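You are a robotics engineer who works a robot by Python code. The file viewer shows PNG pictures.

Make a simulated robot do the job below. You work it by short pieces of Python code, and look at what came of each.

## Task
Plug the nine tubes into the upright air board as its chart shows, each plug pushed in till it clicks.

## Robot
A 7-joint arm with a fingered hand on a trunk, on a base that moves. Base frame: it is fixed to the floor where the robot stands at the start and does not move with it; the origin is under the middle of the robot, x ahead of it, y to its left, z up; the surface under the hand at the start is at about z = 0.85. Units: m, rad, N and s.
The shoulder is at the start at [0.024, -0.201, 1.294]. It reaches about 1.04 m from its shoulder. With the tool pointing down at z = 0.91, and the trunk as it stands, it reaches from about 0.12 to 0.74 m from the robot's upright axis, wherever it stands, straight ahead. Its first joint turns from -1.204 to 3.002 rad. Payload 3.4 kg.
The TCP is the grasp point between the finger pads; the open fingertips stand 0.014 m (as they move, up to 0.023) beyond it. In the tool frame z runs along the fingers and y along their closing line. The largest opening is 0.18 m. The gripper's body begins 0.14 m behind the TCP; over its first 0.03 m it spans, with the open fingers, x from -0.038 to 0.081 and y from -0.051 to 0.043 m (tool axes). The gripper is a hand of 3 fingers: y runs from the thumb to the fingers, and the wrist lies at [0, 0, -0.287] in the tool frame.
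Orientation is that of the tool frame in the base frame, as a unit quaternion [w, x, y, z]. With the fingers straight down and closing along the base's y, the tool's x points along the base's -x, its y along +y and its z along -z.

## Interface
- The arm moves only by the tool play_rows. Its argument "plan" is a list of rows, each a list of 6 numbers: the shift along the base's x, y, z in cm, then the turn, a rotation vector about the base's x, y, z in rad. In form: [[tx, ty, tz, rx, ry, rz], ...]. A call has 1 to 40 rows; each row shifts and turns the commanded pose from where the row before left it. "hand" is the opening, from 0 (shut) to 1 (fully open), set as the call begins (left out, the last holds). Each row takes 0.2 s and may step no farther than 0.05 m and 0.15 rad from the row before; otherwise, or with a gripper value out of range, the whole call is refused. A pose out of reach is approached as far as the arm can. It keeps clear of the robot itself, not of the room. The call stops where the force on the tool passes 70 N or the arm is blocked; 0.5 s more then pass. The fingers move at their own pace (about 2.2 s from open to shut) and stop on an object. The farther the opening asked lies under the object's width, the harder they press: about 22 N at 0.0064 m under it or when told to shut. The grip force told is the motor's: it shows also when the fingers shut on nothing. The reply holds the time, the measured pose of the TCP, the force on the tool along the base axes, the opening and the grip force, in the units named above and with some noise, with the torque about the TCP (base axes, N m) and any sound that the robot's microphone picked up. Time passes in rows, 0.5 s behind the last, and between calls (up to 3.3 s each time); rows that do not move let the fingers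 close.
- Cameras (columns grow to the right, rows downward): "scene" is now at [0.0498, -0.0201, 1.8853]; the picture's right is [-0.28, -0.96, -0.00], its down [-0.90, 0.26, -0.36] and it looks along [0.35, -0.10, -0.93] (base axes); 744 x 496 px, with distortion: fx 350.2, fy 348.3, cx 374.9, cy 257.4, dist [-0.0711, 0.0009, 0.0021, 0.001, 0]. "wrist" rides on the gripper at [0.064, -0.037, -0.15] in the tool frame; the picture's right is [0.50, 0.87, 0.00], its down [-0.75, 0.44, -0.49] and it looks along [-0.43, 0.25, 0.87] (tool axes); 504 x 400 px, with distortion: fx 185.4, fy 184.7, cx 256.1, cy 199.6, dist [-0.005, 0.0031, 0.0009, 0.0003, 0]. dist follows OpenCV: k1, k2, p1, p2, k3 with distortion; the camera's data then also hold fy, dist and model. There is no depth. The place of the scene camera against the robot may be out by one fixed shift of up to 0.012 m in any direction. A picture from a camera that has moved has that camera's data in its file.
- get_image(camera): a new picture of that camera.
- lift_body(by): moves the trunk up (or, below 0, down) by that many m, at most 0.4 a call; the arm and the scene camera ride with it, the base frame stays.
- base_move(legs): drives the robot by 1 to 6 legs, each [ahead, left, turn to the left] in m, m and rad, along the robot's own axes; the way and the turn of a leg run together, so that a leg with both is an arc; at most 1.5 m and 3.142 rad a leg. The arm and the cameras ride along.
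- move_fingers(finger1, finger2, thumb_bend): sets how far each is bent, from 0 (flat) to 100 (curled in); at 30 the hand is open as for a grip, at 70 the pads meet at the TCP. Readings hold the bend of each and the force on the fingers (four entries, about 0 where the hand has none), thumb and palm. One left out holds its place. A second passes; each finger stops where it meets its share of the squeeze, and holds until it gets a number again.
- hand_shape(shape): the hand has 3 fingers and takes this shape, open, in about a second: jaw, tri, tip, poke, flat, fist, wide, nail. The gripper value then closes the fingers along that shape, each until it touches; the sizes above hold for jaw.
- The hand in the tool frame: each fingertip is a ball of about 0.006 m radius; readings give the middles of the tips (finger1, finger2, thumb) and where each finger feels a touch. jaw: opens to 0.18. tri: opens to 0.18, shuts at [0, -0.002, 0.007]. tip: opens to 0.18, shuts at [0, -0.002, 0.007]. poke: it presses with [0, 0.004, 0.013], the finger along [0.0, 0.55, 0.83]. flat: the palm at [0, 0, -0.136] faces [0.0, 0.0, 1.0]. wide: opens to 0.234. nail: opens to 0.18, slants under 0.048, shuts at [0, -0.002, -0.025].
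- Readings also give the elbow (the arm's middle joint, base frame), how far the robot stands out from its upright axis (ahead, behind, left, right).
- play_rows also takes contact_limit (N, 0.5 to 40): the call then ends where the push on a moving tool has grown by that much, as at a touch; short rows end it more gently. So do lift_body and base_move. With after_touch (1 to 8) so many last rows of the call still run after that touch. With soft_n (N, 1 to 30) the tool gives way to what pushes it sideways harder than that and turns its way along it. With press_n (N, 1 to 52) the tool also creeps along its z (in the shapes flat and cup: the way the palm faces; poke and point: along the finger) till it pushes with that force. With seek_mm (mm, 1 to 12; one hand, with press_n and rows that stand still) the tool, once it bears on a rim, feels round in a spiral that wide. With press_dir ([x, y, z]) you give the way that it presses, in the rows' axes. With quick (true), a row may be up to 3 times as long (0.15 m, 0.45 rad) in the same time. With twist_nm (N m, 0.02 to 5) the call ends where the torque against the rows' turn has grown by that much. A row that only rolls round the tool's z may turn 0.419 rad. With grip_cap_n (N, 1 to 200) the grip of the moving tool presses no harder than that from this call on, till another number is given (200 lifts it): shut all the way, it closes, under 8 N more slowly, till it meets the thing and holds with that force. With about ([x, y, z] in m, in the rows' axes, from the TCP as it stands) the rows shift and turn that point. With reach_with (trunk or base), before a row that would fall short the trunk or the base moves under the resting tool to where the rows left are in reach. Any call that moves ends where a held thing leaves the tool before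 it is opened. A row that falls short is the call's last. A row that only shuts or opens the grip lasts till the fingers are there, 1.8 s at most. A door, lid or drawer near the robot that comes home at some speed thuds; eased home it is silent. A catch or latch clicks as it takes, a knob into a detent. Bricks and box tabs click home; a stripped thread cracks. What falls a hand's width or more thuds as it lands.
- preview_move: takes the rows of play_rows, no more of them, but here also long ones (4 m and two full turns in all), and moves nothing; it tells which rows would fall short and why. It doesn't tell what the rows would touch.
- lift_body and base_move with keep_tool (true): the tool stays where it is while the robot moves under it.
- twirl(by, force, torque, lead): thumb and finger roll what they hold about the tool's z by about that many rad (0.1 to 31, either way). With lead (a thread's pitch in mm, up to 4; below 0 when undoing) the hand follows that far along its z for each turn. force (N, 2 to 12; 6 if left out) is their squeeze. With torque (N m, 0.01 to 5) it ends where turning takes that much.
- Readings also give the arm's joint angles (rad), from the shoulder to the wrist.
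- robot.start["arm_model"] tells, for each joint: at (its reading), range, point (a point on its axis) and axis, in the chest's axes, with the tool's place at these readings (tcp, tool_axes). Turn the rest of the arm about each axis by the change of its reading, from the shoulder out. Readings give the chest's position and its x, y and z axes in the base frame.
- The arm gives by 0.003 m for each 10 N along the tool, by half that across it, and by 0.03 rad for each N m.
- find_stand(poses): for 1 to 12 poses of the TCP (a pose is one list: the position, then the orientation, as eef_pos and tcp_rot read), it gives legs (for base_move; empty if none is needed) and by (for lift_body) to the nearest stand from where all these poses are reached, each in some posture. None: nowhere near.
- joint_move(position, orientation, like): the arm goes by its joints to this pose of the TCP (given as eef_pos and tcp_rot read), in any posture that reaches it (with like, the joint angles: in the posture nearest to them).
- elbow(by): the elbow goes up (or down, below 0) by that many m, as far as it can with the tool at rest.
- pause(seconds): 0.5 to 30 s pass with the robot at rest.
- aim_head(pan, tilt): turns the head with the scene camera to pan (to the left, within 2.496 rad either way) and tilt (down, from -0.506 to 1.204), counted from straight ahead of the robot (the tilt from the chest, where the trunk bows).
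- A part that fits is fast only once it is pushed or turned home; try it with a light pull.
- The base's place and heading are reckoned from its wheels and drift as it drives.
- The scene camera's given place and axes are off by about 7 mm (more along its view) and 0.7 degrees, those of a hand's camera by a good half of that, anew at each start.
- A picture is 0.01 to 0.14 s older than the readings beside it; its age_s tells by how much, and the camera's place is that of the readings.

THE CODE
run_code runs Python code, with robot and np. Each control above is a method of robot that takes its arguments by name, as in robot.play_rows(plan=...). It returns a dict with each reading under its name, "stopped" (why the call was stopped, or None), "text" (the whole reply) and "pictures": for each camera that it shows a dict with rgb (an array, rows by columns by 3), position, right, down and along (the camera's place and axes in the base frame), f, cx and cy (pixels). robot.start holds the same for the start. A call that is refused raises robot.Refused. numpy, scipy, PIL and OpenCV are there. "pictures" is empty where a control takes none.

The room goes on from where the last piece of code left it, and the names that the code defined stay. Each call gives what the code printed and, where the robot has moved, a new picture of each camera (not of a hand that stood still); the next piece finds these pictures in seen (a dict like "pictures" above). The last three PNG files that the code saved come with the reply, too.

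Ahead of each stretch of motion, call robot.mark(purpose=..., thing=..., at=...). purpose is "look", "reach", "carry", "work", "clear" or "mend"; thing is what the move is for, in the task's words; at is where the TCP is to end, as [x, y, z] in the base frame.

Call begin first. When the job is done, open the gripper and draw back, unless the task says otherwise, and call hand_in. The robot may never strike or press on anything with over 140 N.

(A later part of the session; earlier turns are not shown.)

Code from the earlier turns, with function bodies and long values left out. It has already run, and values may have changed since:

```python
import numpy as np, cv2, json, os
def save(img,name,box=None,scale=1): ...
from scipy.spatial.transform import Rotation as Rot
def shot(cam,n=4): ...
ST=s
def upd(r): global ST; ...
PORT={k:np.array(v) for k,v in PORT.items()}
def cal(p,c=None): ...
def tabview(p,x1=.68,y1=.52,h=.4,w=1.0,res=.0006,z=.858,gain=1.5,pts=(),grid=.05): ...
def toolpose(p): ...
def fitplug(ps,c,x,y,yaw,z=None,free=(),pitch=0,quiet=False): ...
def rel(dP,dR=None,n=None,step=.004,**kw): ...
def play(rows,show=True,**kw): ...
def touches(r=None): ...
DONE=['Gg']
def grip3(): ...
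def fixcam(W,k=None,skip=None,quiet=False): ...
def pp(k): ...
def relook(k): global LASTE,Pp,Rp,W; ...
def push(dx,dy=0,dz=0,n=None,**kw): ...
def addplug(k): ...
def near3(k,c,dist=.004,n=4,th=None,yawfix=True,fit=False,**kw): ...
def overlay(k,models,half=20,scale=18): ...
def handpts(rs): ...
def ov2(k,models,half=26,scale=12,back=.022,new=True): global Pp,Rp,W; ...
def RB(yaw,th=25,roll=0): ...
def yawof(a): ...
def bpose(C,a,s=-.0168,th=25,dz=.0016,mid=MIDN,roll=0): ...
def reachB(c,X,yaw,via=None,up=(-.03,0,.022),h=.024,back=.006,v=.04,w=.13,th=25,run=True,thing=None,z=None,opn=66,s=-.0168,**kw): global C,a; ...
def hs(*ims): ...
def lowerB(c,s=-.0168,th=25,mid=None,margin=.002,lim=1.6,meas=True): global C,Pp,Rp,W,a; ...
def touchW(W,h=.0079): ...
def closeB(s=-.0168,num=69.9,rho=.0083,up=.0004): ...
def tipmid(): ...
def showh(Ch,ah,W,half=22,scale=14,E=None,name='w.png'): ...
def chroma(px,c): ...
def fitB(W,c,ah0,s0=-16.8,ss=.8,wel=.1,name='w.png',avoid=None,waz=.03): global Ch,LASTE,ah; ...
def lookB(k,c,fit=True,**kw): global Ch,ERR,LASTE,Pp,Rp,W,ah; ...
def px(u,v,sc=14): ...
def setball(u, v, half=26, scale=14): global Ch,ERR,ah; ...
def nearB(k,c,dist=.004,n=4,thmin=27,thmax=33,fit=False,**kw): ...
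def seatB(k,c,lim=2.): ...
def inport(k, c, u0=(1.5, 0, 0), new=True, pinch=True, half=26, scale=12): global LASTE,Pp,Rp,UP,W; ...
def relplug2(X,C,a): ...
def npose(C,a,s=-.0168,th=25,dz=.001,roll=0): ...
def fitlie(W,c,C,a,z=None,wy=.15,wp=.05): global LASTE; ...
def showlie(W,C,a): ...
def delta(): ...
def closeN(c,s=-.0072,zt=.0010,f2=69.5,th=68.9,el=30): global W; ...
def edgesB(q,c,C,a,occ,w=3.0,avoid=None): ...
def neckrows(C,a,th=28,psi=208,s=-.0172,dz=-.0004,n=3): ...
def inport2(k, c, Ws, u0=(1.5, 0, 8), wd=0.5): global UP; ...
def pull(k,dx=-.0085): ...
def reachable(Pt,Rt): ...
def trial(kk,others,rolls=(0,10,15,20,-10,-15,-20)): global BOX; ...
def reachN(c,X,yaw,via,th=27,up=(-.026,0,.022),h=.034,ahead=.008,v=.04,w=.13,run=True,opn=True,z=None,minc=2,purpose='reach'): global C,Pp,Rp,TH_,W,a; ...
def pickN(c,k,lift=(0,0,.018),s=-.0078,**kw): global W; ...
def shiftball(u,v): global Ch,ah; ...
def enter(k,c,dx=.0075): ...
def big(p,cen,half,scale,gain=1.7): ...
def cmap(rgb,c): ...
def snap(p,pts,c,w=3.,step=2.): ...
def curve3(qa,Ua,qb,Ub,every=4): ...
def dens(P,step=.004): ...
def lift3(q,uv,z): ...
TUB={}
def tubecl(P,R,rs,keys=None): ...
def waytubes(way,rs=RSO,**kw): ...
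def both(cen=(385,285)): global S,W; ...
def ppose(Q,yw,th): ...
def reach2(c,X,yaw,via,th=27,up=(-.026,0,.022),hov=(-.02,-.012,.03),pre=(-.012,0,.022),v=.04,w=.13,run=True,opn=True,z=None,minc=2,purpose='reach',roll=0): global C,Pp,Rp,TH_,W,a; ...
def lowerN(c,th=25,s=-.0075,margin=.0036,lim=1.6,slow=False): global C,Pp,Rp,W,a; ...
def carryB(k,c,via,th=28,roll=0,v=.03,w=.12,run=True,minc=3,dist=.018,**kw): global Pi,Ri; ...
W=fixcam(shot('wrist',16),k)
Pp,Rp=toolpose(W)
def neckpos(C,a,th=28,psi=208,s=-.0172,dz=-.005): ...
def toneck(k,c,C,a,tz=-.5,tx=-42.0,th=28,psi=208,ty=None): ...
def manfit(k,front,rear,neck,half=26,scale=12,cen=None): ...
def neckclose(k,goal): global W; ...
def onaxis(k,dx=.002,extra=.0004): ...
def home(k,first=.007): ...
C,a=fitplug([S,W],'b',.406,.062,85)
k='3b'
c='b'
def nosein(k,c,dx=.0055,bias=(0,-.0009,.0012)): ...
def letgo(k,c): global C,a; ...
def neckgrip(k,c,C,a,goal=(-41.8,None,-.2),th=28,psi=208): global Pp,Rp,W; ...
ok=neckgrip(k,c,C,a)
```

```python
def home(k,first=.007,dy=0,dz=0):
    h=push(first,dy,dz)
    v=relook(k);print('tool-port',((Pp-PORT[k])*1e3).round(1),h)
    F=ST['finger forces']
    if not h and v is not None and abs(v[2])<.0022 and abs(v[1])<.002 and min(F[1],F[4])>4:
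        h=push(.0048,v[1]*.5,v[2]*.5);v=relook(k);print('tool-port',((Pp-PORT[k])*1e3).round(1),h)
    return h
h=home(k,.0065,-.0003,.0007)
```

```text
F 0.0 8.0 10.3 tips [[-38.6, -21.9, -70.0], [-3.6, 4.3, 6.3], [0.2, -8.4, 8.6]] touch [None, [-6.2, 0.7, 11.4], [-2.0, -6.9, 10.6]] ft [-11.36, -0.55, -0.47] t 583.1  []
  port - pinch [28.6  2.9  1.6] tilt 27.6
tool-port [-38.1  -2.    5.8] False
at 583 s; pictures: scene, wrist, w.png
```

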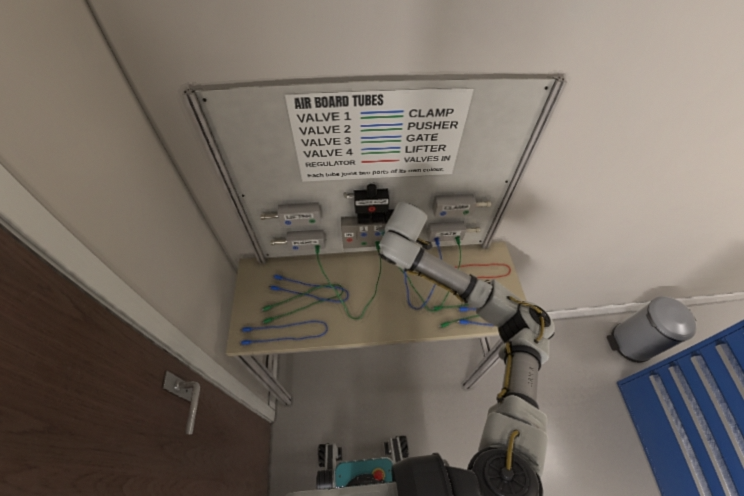

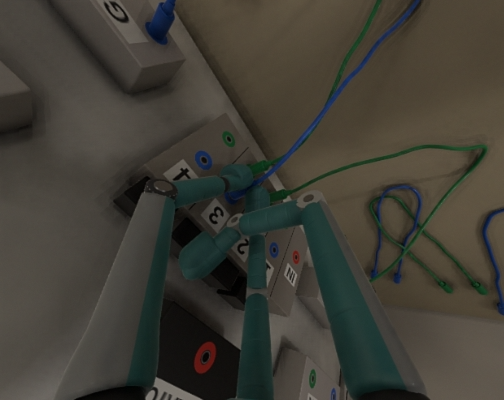

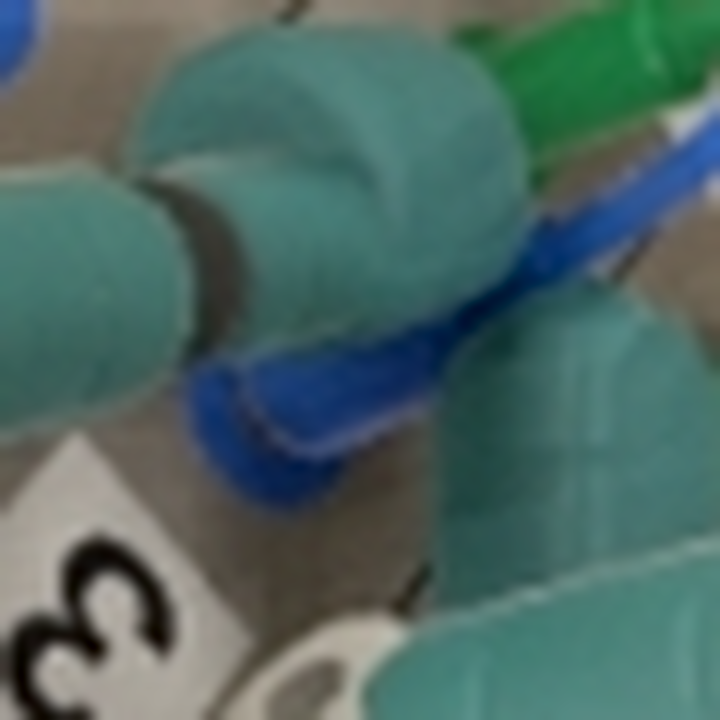

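```python
h=push(.0008,.0026,.0004,n=2);v=relook(k);print('tool-port',((Pp-PORT[k])*1e3).round(1),h)
```

```text
['heard: snap']
  F 0.1 8.2 9.6 tips [[-38.6, -21.9, -70.0], [-5.4, 3.0, 5.7], [0.2, -8.4, 8.6]] touch [None, [-5.2, 0.2, 10.8], [-2.9, -7.1, 9.8]] ft [-11.02, -0.74, 0.0] t 584.0  ['heard: snap']
  port - pinch [26.6  0.7  0.6] tilt 27.6
tool-port [-36.    0.5   6.1] True
at 584 s; pictures: scene, wrist, w.png
```

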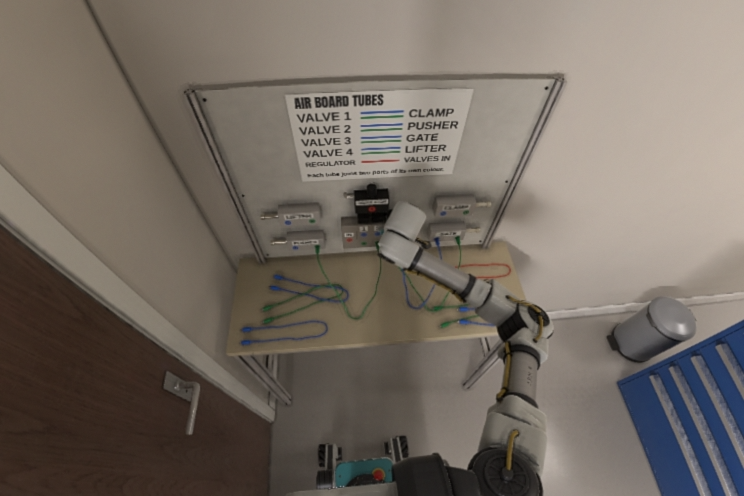

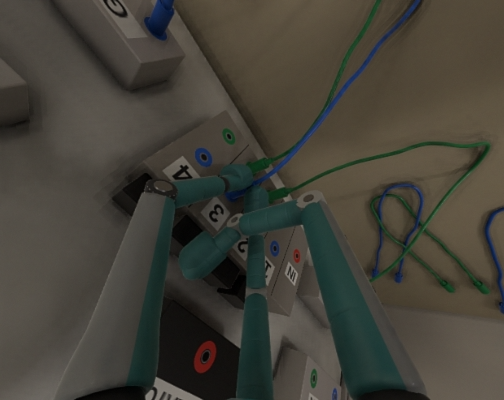

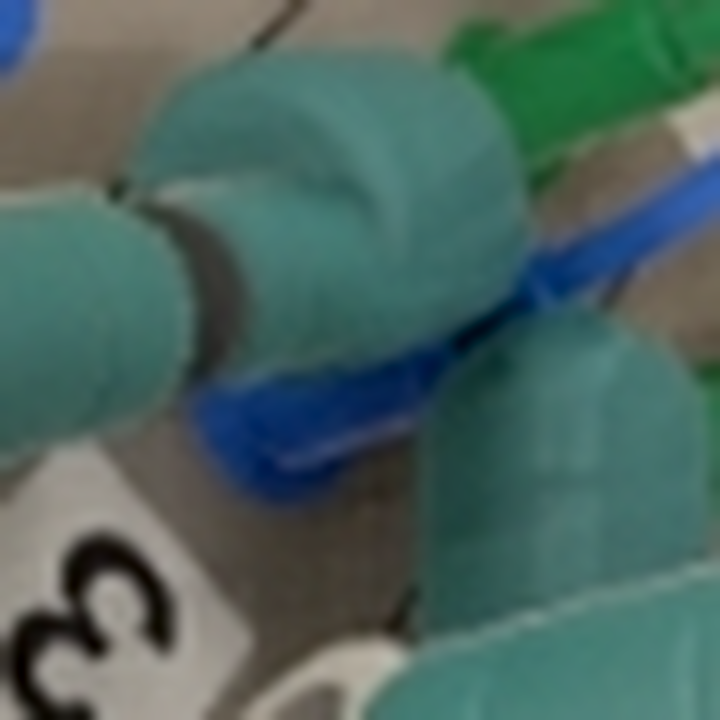

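```python
pull(k,-.0105)
S=shot('scene',8)
for c_,x,y,yw in (('b',.555,.372,75),('b',.513,.380,75),('g',.436,.40,105),('g',.39,.395,105),('b',.367,.46,90),('b',.323,.458,90)): fitplug([S],c_,x,y,yw)
save(tabview(cal(S),x1=.66,y1=.52,h=.38,w=.6,res=.0004,gain=1.6,grid=.02),'t.png')
save(big(W,(430,245),(70,60),8),'w2.png')
```

```text
F 0.0 0.1 0.0 tips [[-38.6, -21.9, -70.0], [-5.3, 2.9, 7.2], [0.1, -9.3, 7.2]] touch [None, None, None] ft [-0.52, -0.11, 0.6] t 586.0 stopped in row 5: the held thing left the tool; the commanded pose is now the measured one []
[0.5, 0.0, 0.2]
[-43.3   0.4   6.4]
plug {'x': 554.6, 'y': 369.8, 'yaw': 72.9} rms 0.06 132
plug {'x': 512.3, 'y': 378.8, 'yaw': 74.0} rms 0.069 134
plug {'x': 439.3, 'y': 397.4, 'yaw': 110.0} rms 0.118 145
plug {'x': 394.2, 'y': 392.3, 'yaw': 107.3} rms 0.112 146
plug {'x': 367.0, 'y': 458.2, 'yaw': 91.4} rms 0.07 151
plug {'x': 323.2, 'y': 457.3, 'yaw': 91.4} rms 0.065 155
origin 360 185 scale 8
at 586 s; pictures: scene, wrist, w.png, t.png, w2.png
```

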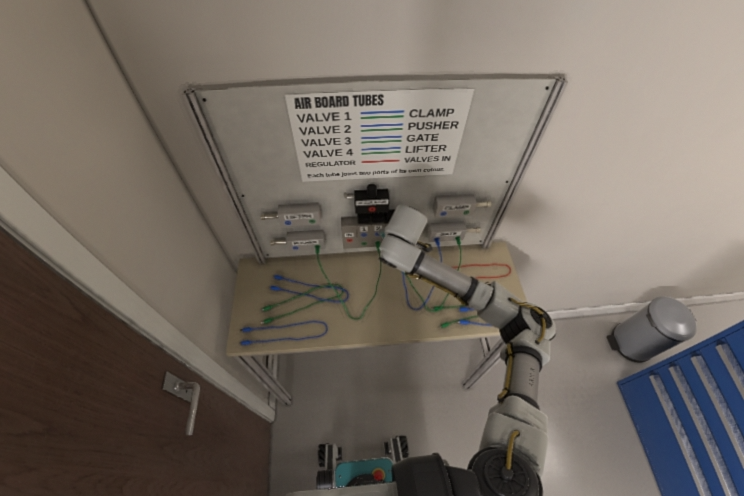

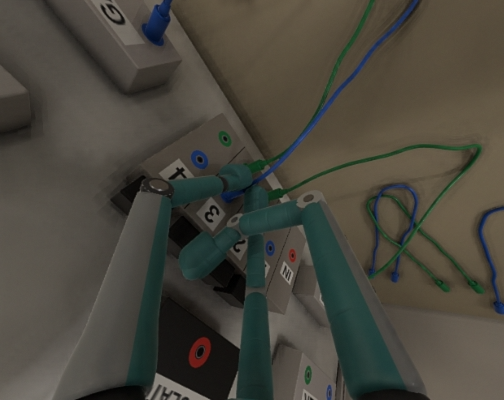

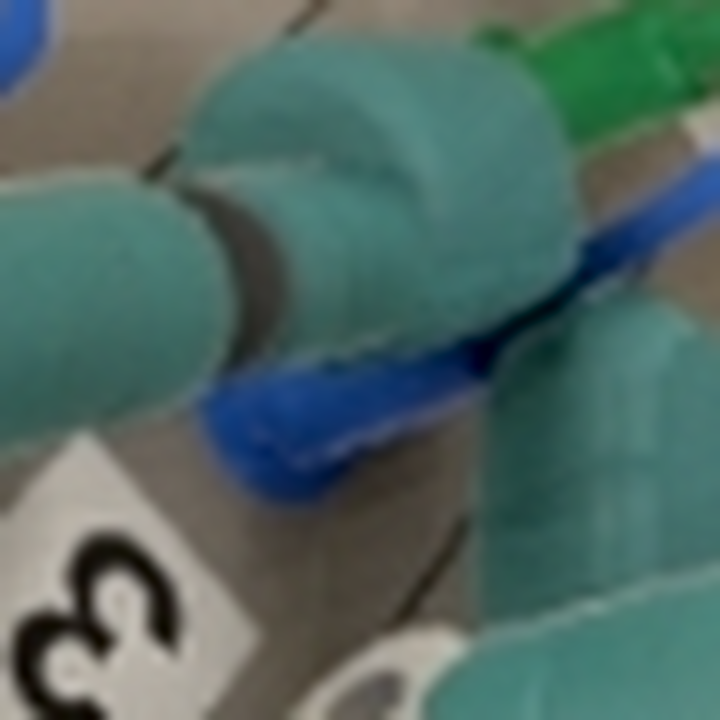

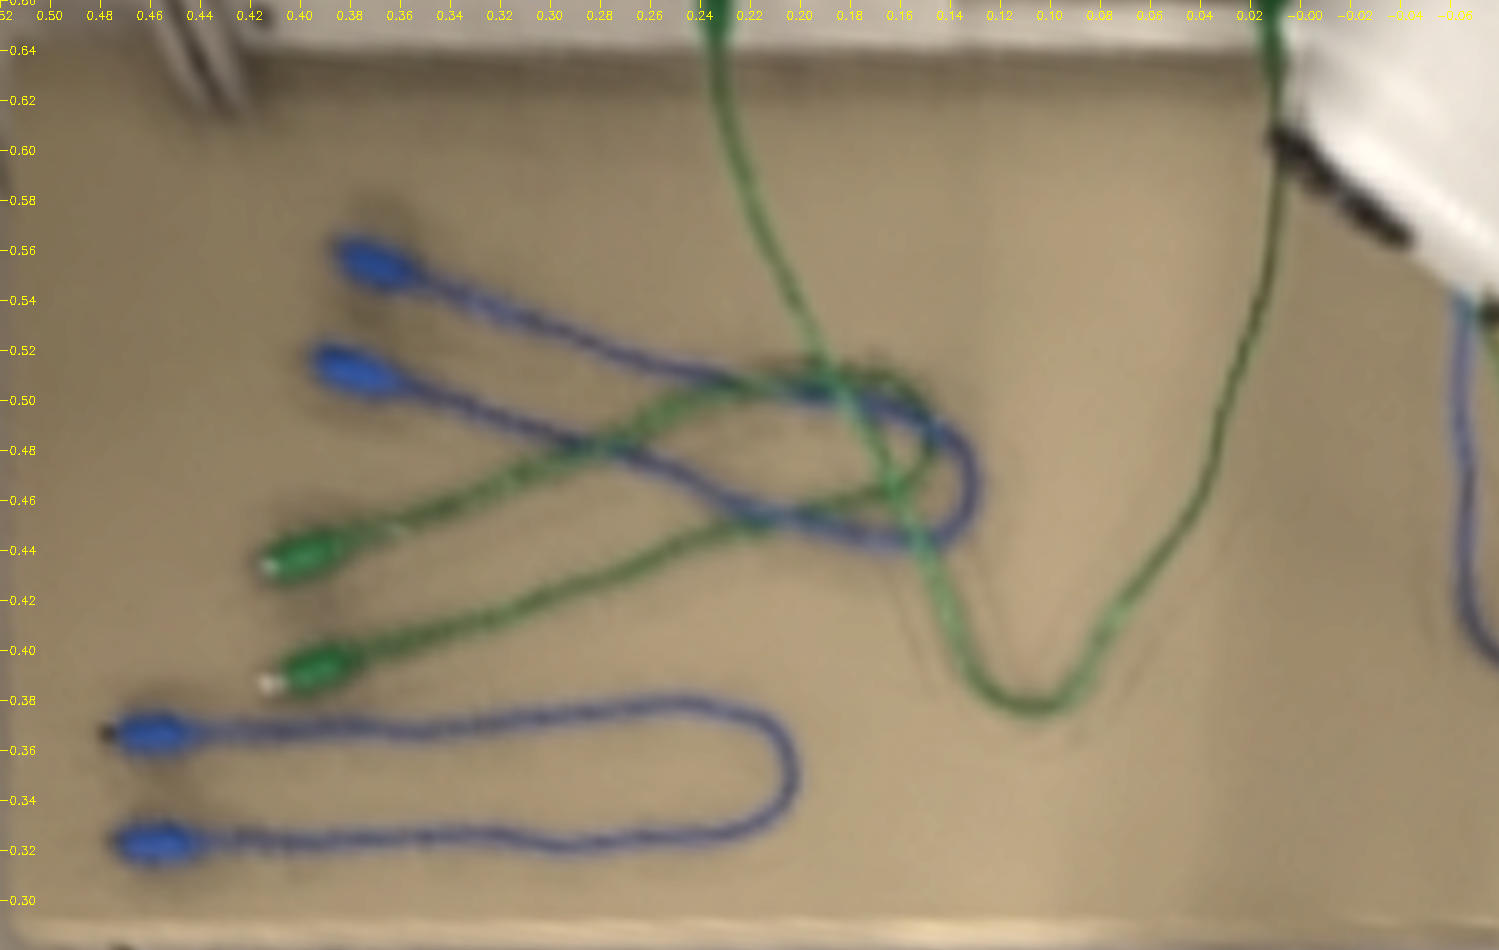

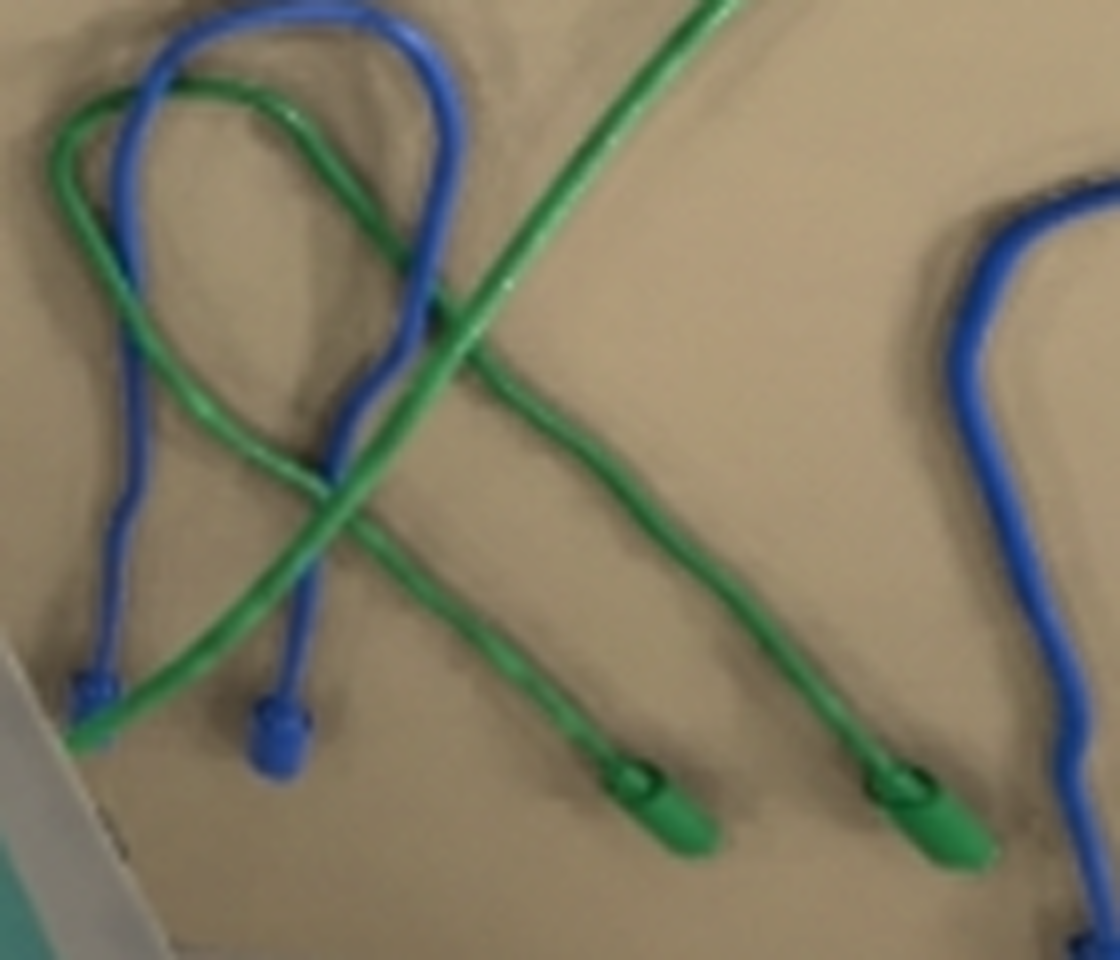

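```python
DONE.append(k);addplug(k)
TUB['B2l']=dens([(.556,-.024,1.023),(.52,-.026,1.017),(.48,-.035,.995),(.44,-.05,.96),(.41,-.07,.92),(.395,-.10,.885)])
k='Lg';c='g'
reach2(c,(.4393,.3974),108,[((.47,.06,1.055),.2),((.45,.25,1.01),.7)],th=29,hov=(-.02,-.012,.03),pre=(-.02,0,.03),v=.045,up=(-.024,0,.016))
```

```text
way: 18 rows, least clearance P 12.6 #72 at row 16 | every row is in reach
  tubes {'B2l': (11.6, 21, 0)}
  at hover P 14.3 #72 at pick P 29.8 #72 {}
  F 0.1 0.0 0.0 tips [[-38.6, -21.9, -70.0], [-14.7, 9.4, 7.5], [0.2, -20.5, 6.7]] touch [None, None, None] ft [0.15, -0.08, -0.17] t 586.9  []
  F 0.0 0.0 0.0 tips [[-38.6, -21.9, -70.0], [-14.7, 9.4, 7.5], [0.2, -20.5, 6.7]] touch [None, None, None] ft [-0.3, -0.1, 0.3] t 591.1  []
[1.203, -0.108, -1.237, 0.958, 1.445, -1.321, -2.981]
lying [441.9 399.5 108.4] n 71 rms 0.32
at 591 s; pictures: scene, wrist, w.png
```

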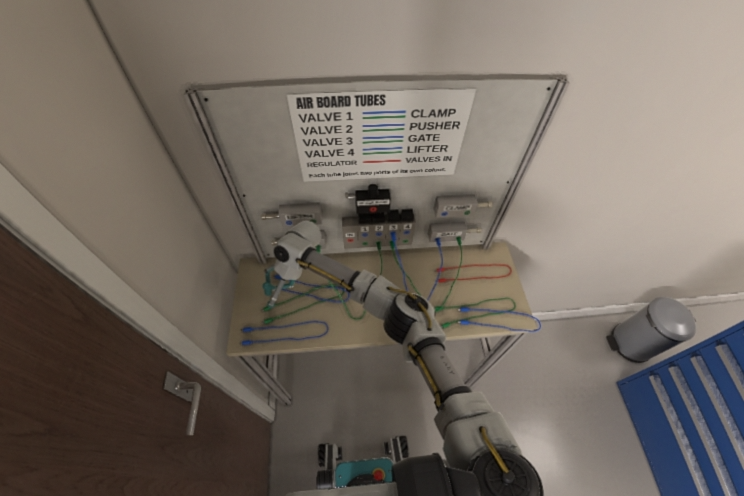

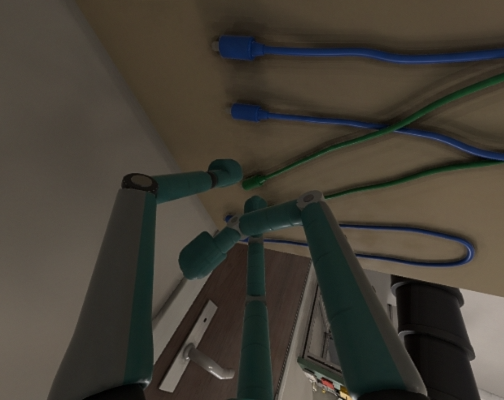

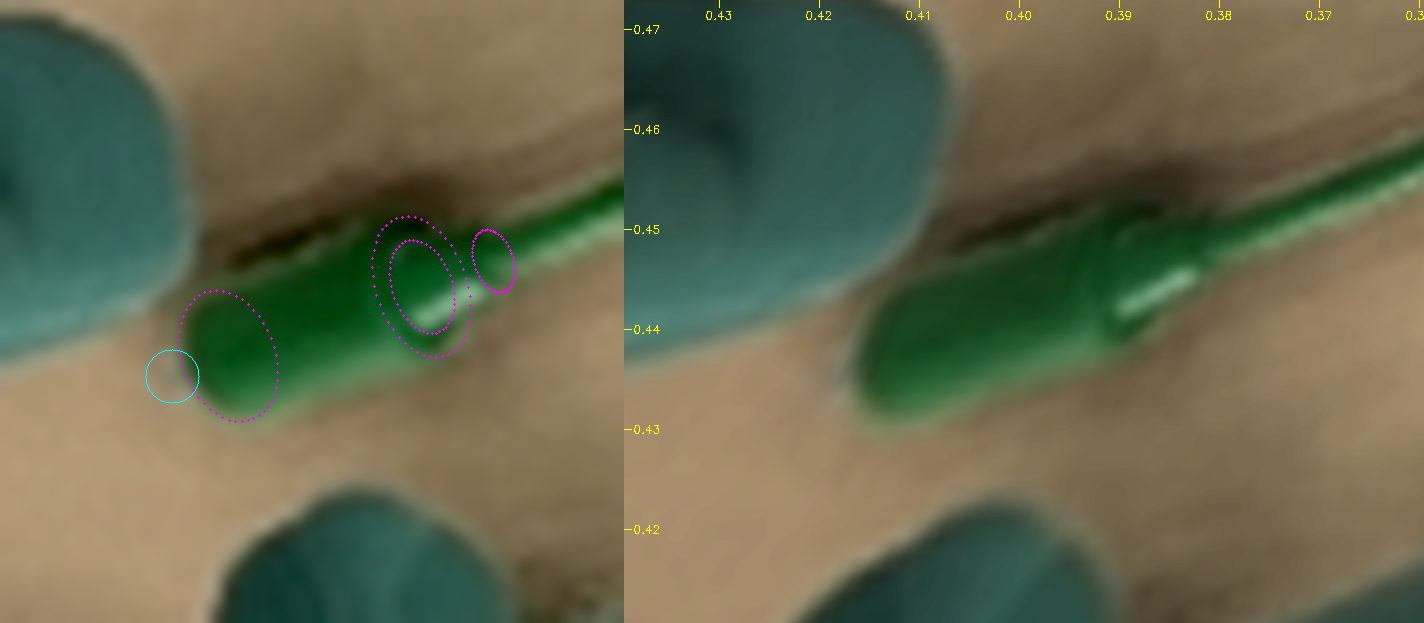

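```python
Pt,Rt=npose(C,a,s=-.0078,th=TH_,dz=-.002);t=robot.preview_move(plan=rel(Pt-Pp,Rot.from_matrix(Rt@Rp.T).as_rotvec(),n=4))['text'];print(t[:150])
if 'every row is in reach' in t: pickN(c,k,lift=(-.004,-.003,.018))
```

```text
every row is in reach
fingertips at the last pose, as now bent (base frame): [[0.445, 0.388, 0.94], [0.426, 0.389, 0.856], [0.457, 0.399, 0.856]]
  move [-14.5  10.8 -28.3] [-0.2  0.2  0.5] P 26.2 #72
  F 0.0 1.6 0.0 tips [[-38.6, -21.9, -70.0], [-16.0, 7.1, 8.3], [0.2, -20.5, 6.7]] touch [None, [-13.9, 11.6, 15.2], None] ft [-0.8, 0.4, 1.4] t 594.4 stopped in row 8: the force on the tool changed by as much as was asked; the commanded pose now lies on the row's line, as far along as the tool got []
  tip heights (eef) [92.6  8.   8.5]
  touch z corr -0.2
lying [440.5 400.1 108.1] n 57 rms 0.58
  tips rel plug [[-4.0, 14.2, 0.9], [-6.2, -17.8, 1.4]] closed mid [-8.4, -0.4, -1.3]
  shift [-0.6  0.4  2.6]
  F 0.0 10.0 7.8 tips [[-38.6, -21.9, -70.0], [-8.8, 6.8, 8.9], [0.4, -10.6, 7.0]] touch [None, [-6.4, 4.7, 10.3], [-1.1, -8.3, 7.8]] ft [-0.06, 0.45, 1.86] t 596.5  []
  tip heights (eef) [96.   7.7  9.3]
[100.0, 68.0, 67.0]
inhand az 207.6 el 31.5 pinch at [-8.2  0.9  0.2] ball [-24.4 -13.6  23.9] n 33 rms 0.33
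  contact offset: forward 0.2 down 1.2 | tips apart 19.8 touches apart 14.3
  F 0.1 7.6 7.4 tips [[-38.6, -21.9, -70.0], [-8.8, 6.8, 8.9], [0.4, -10.6, 7.0]] touch [None, [-6.8, 4.0, 8.6], [-1.5, -7.0, 8.4]] ft [0.3, 0.1, 0.3] t 597.5  []
inhand az 207.9 el 31.1 pinch at [-6.9  1.7  0.3] ball [-23.5 -13.6  22.6] n 36 rms 0.38
  contact offset: forward 0.1 down 0.6 | tips apart 19.8 touches apart 12.2
at 597 s; pictures: scene, wrist, w.png
```

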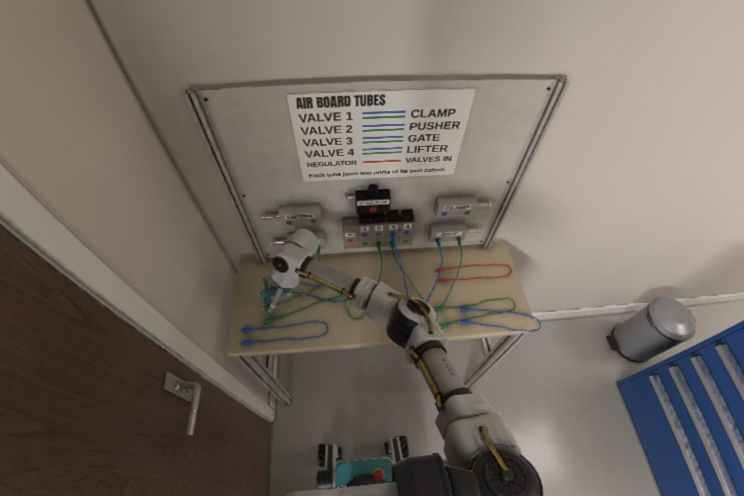

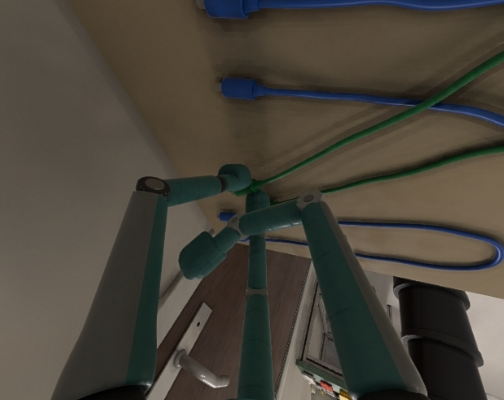

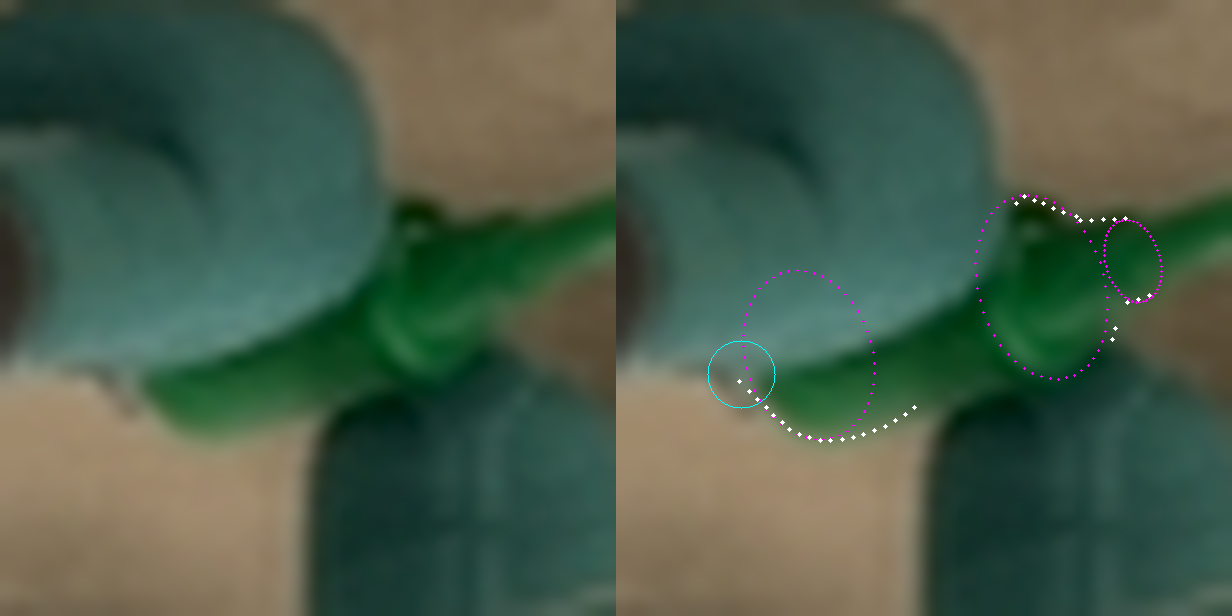

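```python
carryB(k,c,[((.428,.37,.925),.14),((.435,.31,1.01),.5),((.475,.245,1.09),.84)],th=28,s0=-7.,ss=.4,wel=.06,dist=.014)
```

```text
way: 19 rows, least clearance L 31.6 #21 at row 18 | every row is in reach
  tubes {}
at hole L 17.6 #21 home L 7.6 #21 sight [ 0.72  0.3  -0.63]
  F 0.0 7.5 7.1 tips [[-38.6, -21.9, -70.0], [-8.0, 6.8, 9.4], [0.4, -10.6, 7.0]] touch [None, [-7.2, 4.2, 9.3], [-1.3, -7.1, 8.5]] ft [0.3, 0.4, 0.0] t 601.7  []
[1.367, 0.084, -1.171, 1.538, 0.836, -1.798, -0.834]
portfit n 29 r 9.33 rms 0.20
fixcam ['Pb', 'Ir', '1b', '1g', 'Lg'] [-0.55  0.81  1.06  0.09 -0.01 -0.02] res px 0.06
inhand az 203.6 el 31.4 pinch at [-6.6  1.8  0.4] ball [-24.  -12.1  23. ] n 22 rms 0.29
ball-port [-14.5  -2.5   6.9] plug yaw 3.5 pitch -3.7
at 602 s; pictures: scene, wrist, w.png
```

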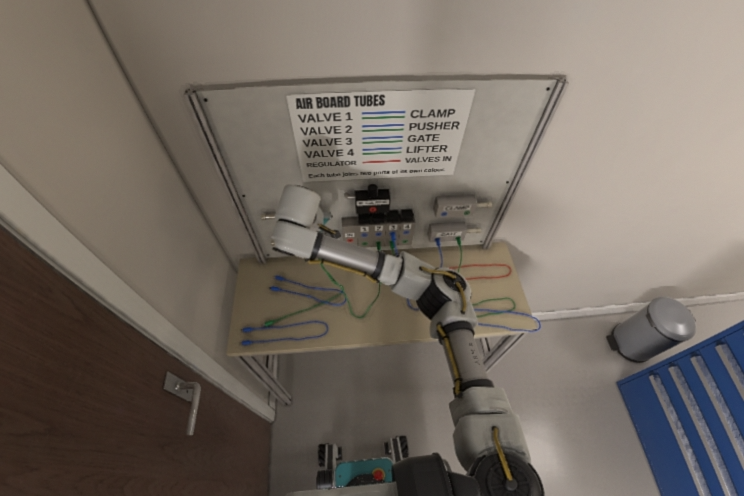

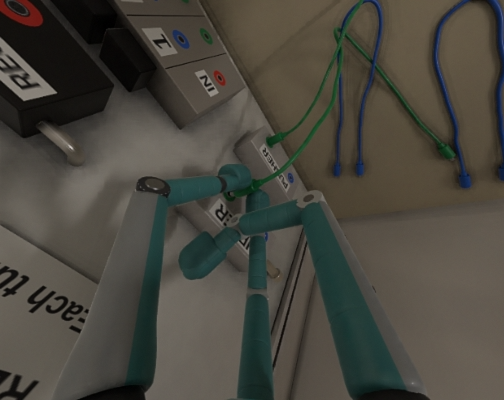

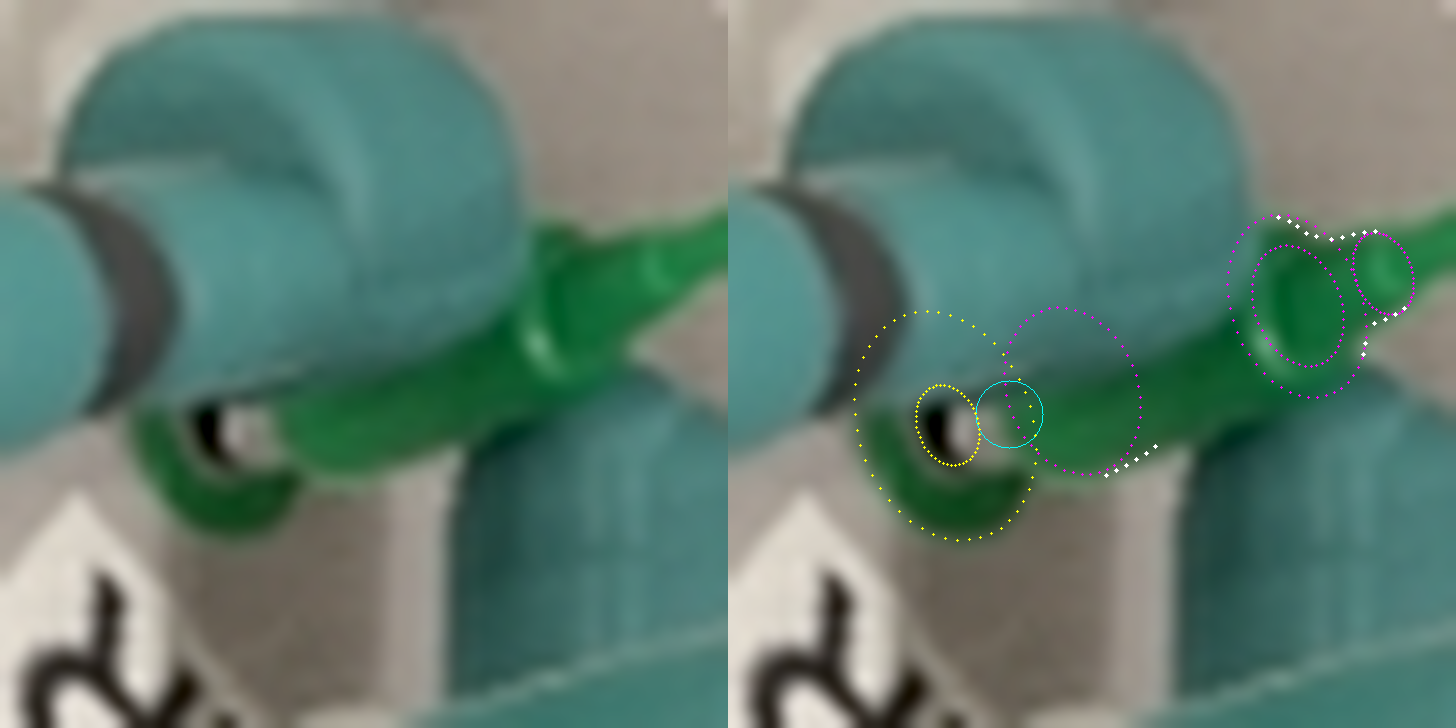

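```python
setball(257,430);nearB(k,c,thmin=27,thmax=33,n=3);pp(k)
```

```text
setball: shift [-1.7 -1.1 -0.7] ball-port [-13.   -2.7   8.4] yaw 3.0 pitch -0.2
move [ 8.5  3.5 -6.1] tilt 28.0 clear 5 mm in L 15.4 #21
  F 0.0 7.6 7.2 tips [[-38.6, -21.9, -70.0], [-8.0, 6.8, 9.4], [0.4, -10.6, 7.0]] touch [None, [-7.3, 4.5, 9.0], [-0.2, -6.7, 8.1]] ft [-0.1, -0.6, 0.5] t 602.7  []
portfit n 32 r 9.32 rms 0.27
fixcam ['Lb', 'Pb', 'Ir', '1b', '1g', 'Lg'] [ 0.47  1.91  1.12  0.04  0.04 -0.04] res px 0.16
ball-port [-3.4 -1.   2.6] plug yaw 0.1 pitch 0.1
  port - pinch [31.9 -0.9 -2.9] tilt 28.0
at 603 s; pictures: scene, wrist, w.png
```

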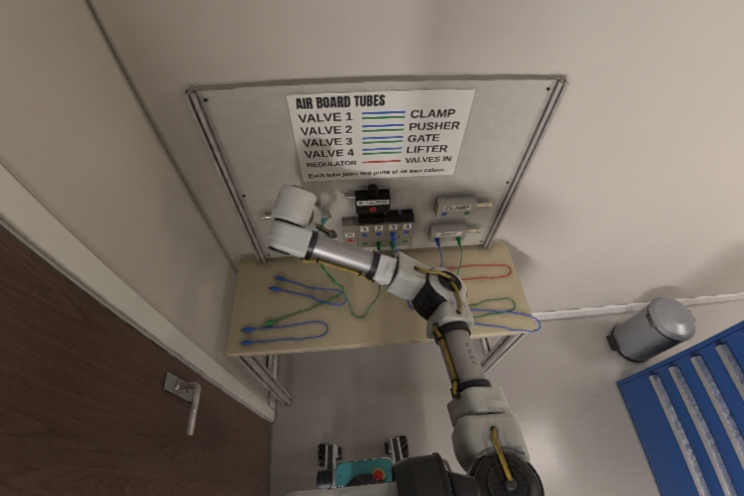

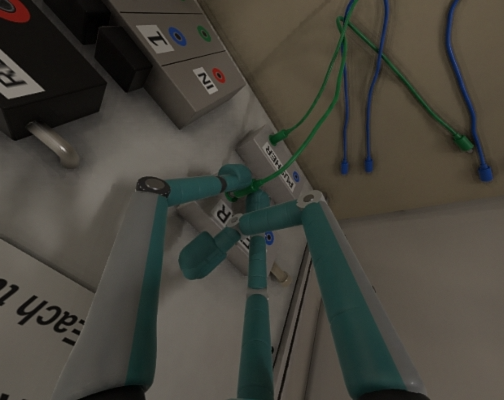

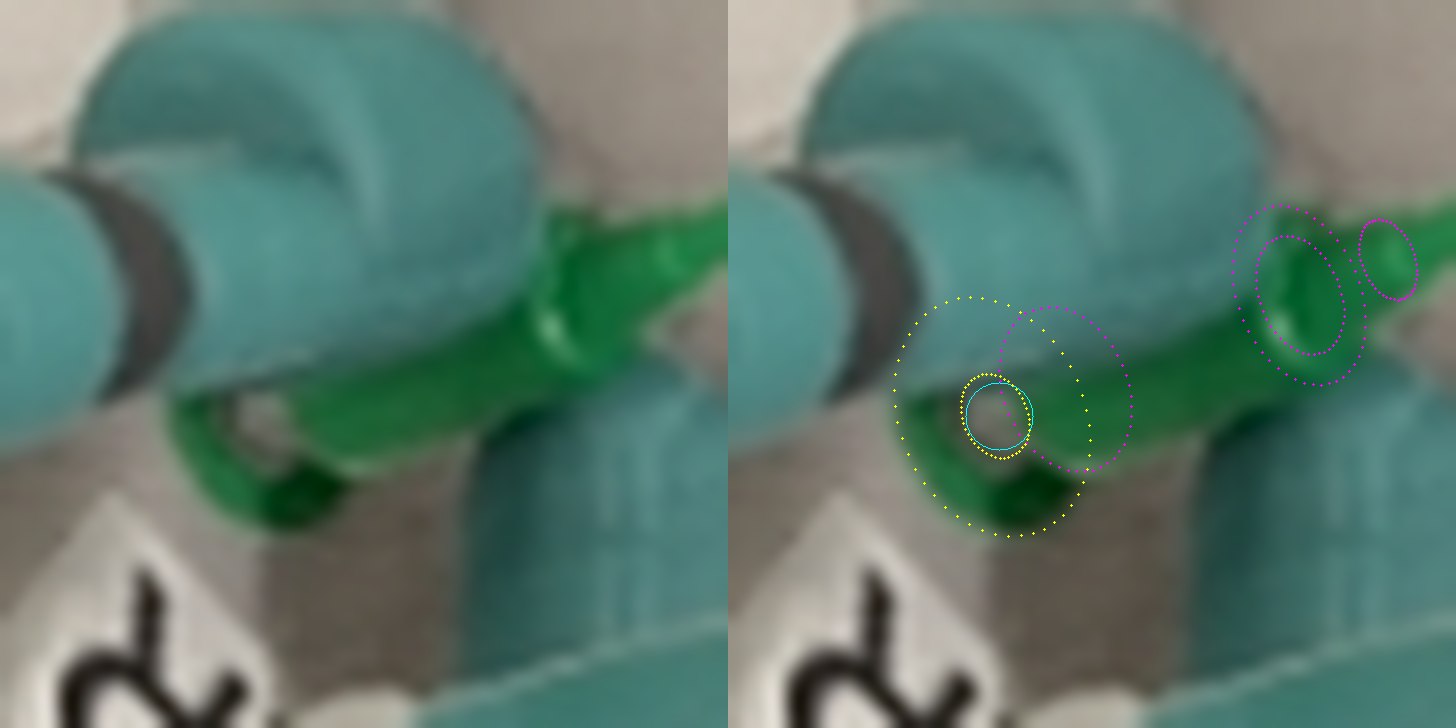

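```python
v=nosein(k,c,dx=.006,bias=(0,-.0009,.0015))
```

```text
nose in [ 1.8  1.  -2.6]
  F 0.0 7.6 7.4 tips [[-38.6, -21.9, -70.0], [-6.9, 7.9, 7.9], [-0.6, -10.2, 5.9]] touch [None, [-6.3, 4.8, 9.4], [-0.9, -7.6, 7.0]] ft [-2.32, 0.3, -0.35] t 604.4  []
  contact offset: forward 0.6 down 1.2 | tips apart 19.3 touches apart 13.7
in port: dep -0.5 yaw 2.8 pitch -1.9 n 18 tips rel [[-6.5, 11.2, 0.1], [-6.8, -7.8, 3.1]] pinch [-6.0, 1.3, 0.5]
  port - pinch [26.  -0.1 -1.3] tilt 28.1
at 604 s; pictures: scene, wrist, w.png
```

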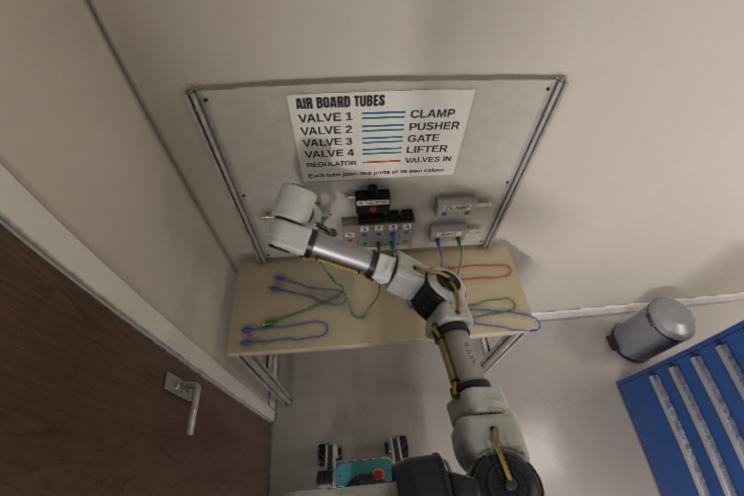

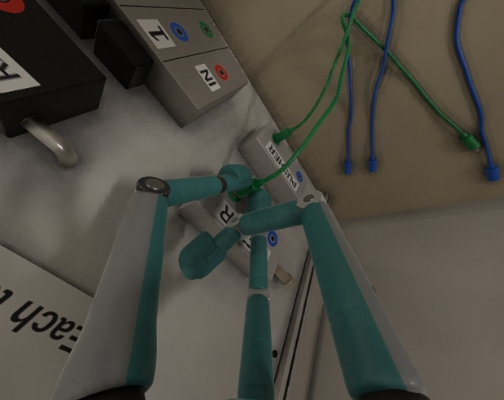

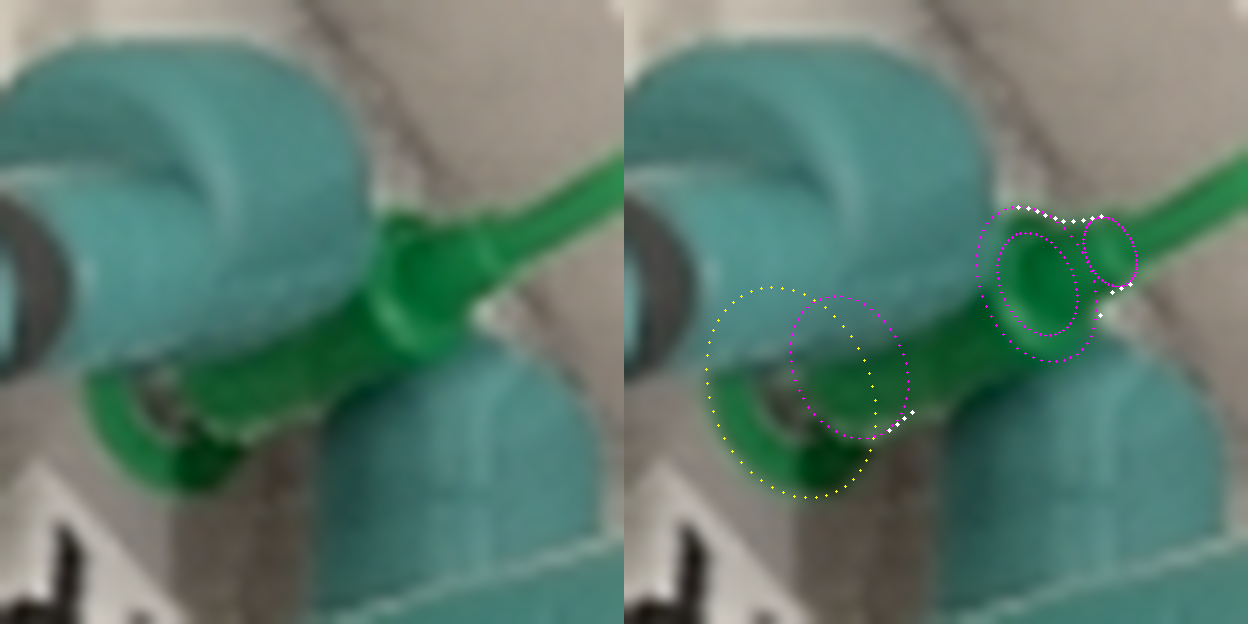

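```python
push(.0043,.0007,0);delta()
r=inport(k,c,(1.2,0,0),wd=.3);pp(k)
```

```text
F 0.0 7.8 8.2 tips [[-38.6, -21.9, -70.0], [-6.0, 7.7, 8.4], [-0.6, -10.2, 5.9]] touch [None, [-5.4, 4.4, 8.6], [-1.5, -6.2, 6.5]] ft [-5.56, -0.82, 0.16] t 605.5  []
  contact offset: forward 0.2 down 0.4 | tips apart 18.9 touches apart 11.5
in port: dep 1.0 yaw 2.9 pitch -4.2 n 18 tips rel [[-5.3, 10.9, -1.2], [-5.5, -7.6, 2.6]] pinch [-5.2, 2.0, 0.4]
  port - pinch [23.7 -0.7 -2.2] tilt 28.0
at 606 s; pictures: scene, wrist, w.png
```

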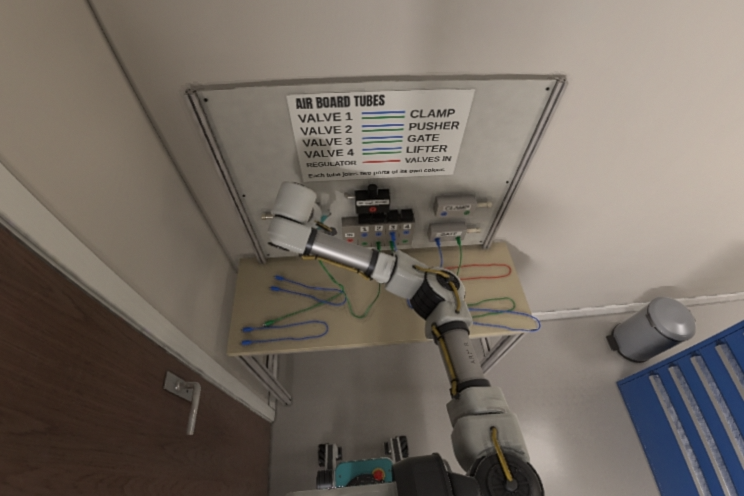

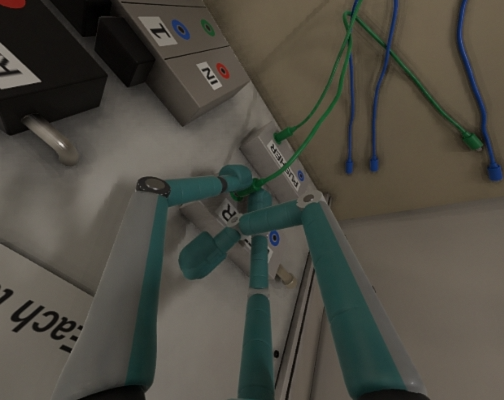

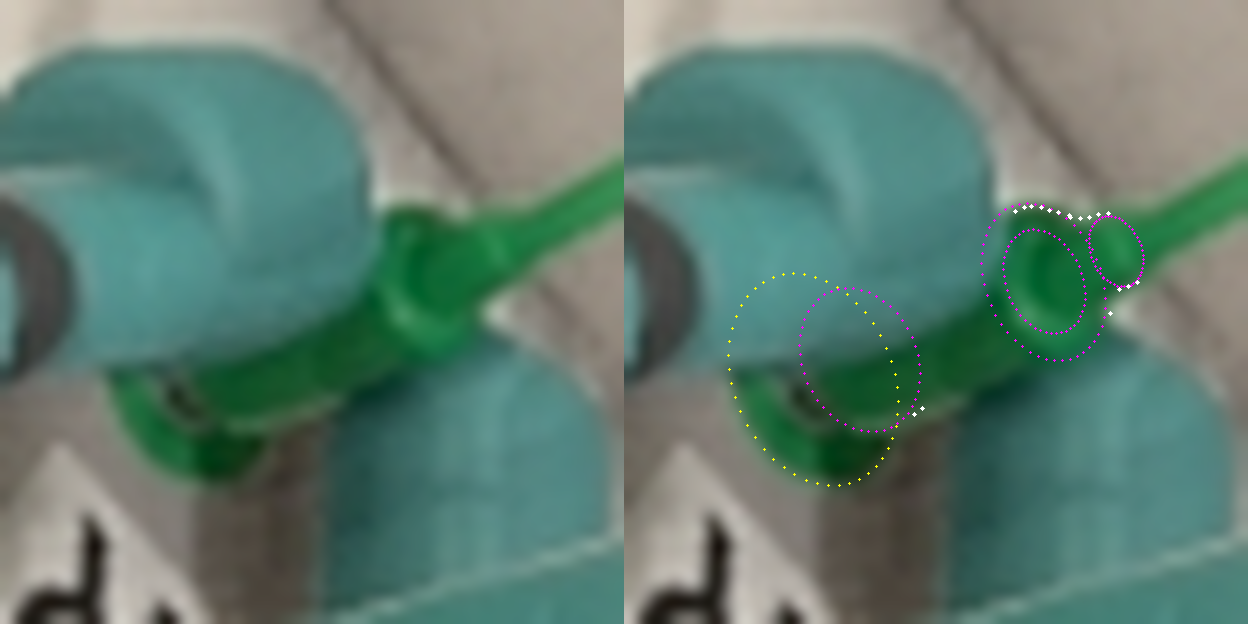

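```python
push(.0009,0.0003,-.0056,n=3);delta()
r=inport(k,c,(1.8,0,6),wd=.3);pp(k)
```

```text
F 0.0 7.8 5.1 tips [[-38.6, -21.9, -70.0], [-10.1, 2.8, 6.4], [-0.9, -14.0, 9.3]] touch [None, [-9.3, 0.0, 7.9], [-1.1, -9.3, 10.2]] ft [-4.49, 0.83, 1.35] t 607.1  []
  contact offset: forward -0.0 down 1.4 | tips apart 19.4 touches apart 12.6
in port: dep 1.9 yaw 2.0 pitch 4.8 n 31 tips rel [[0.6, 10.3, 3.2], [-0.1, -8.9, 0.5]] pinch [0.1, 1.4, 0.5]
  port - pinch [17.5 -0.8  1.2] tilt 28.1
at 607 s; pictures: scene, wrist, w.png
```

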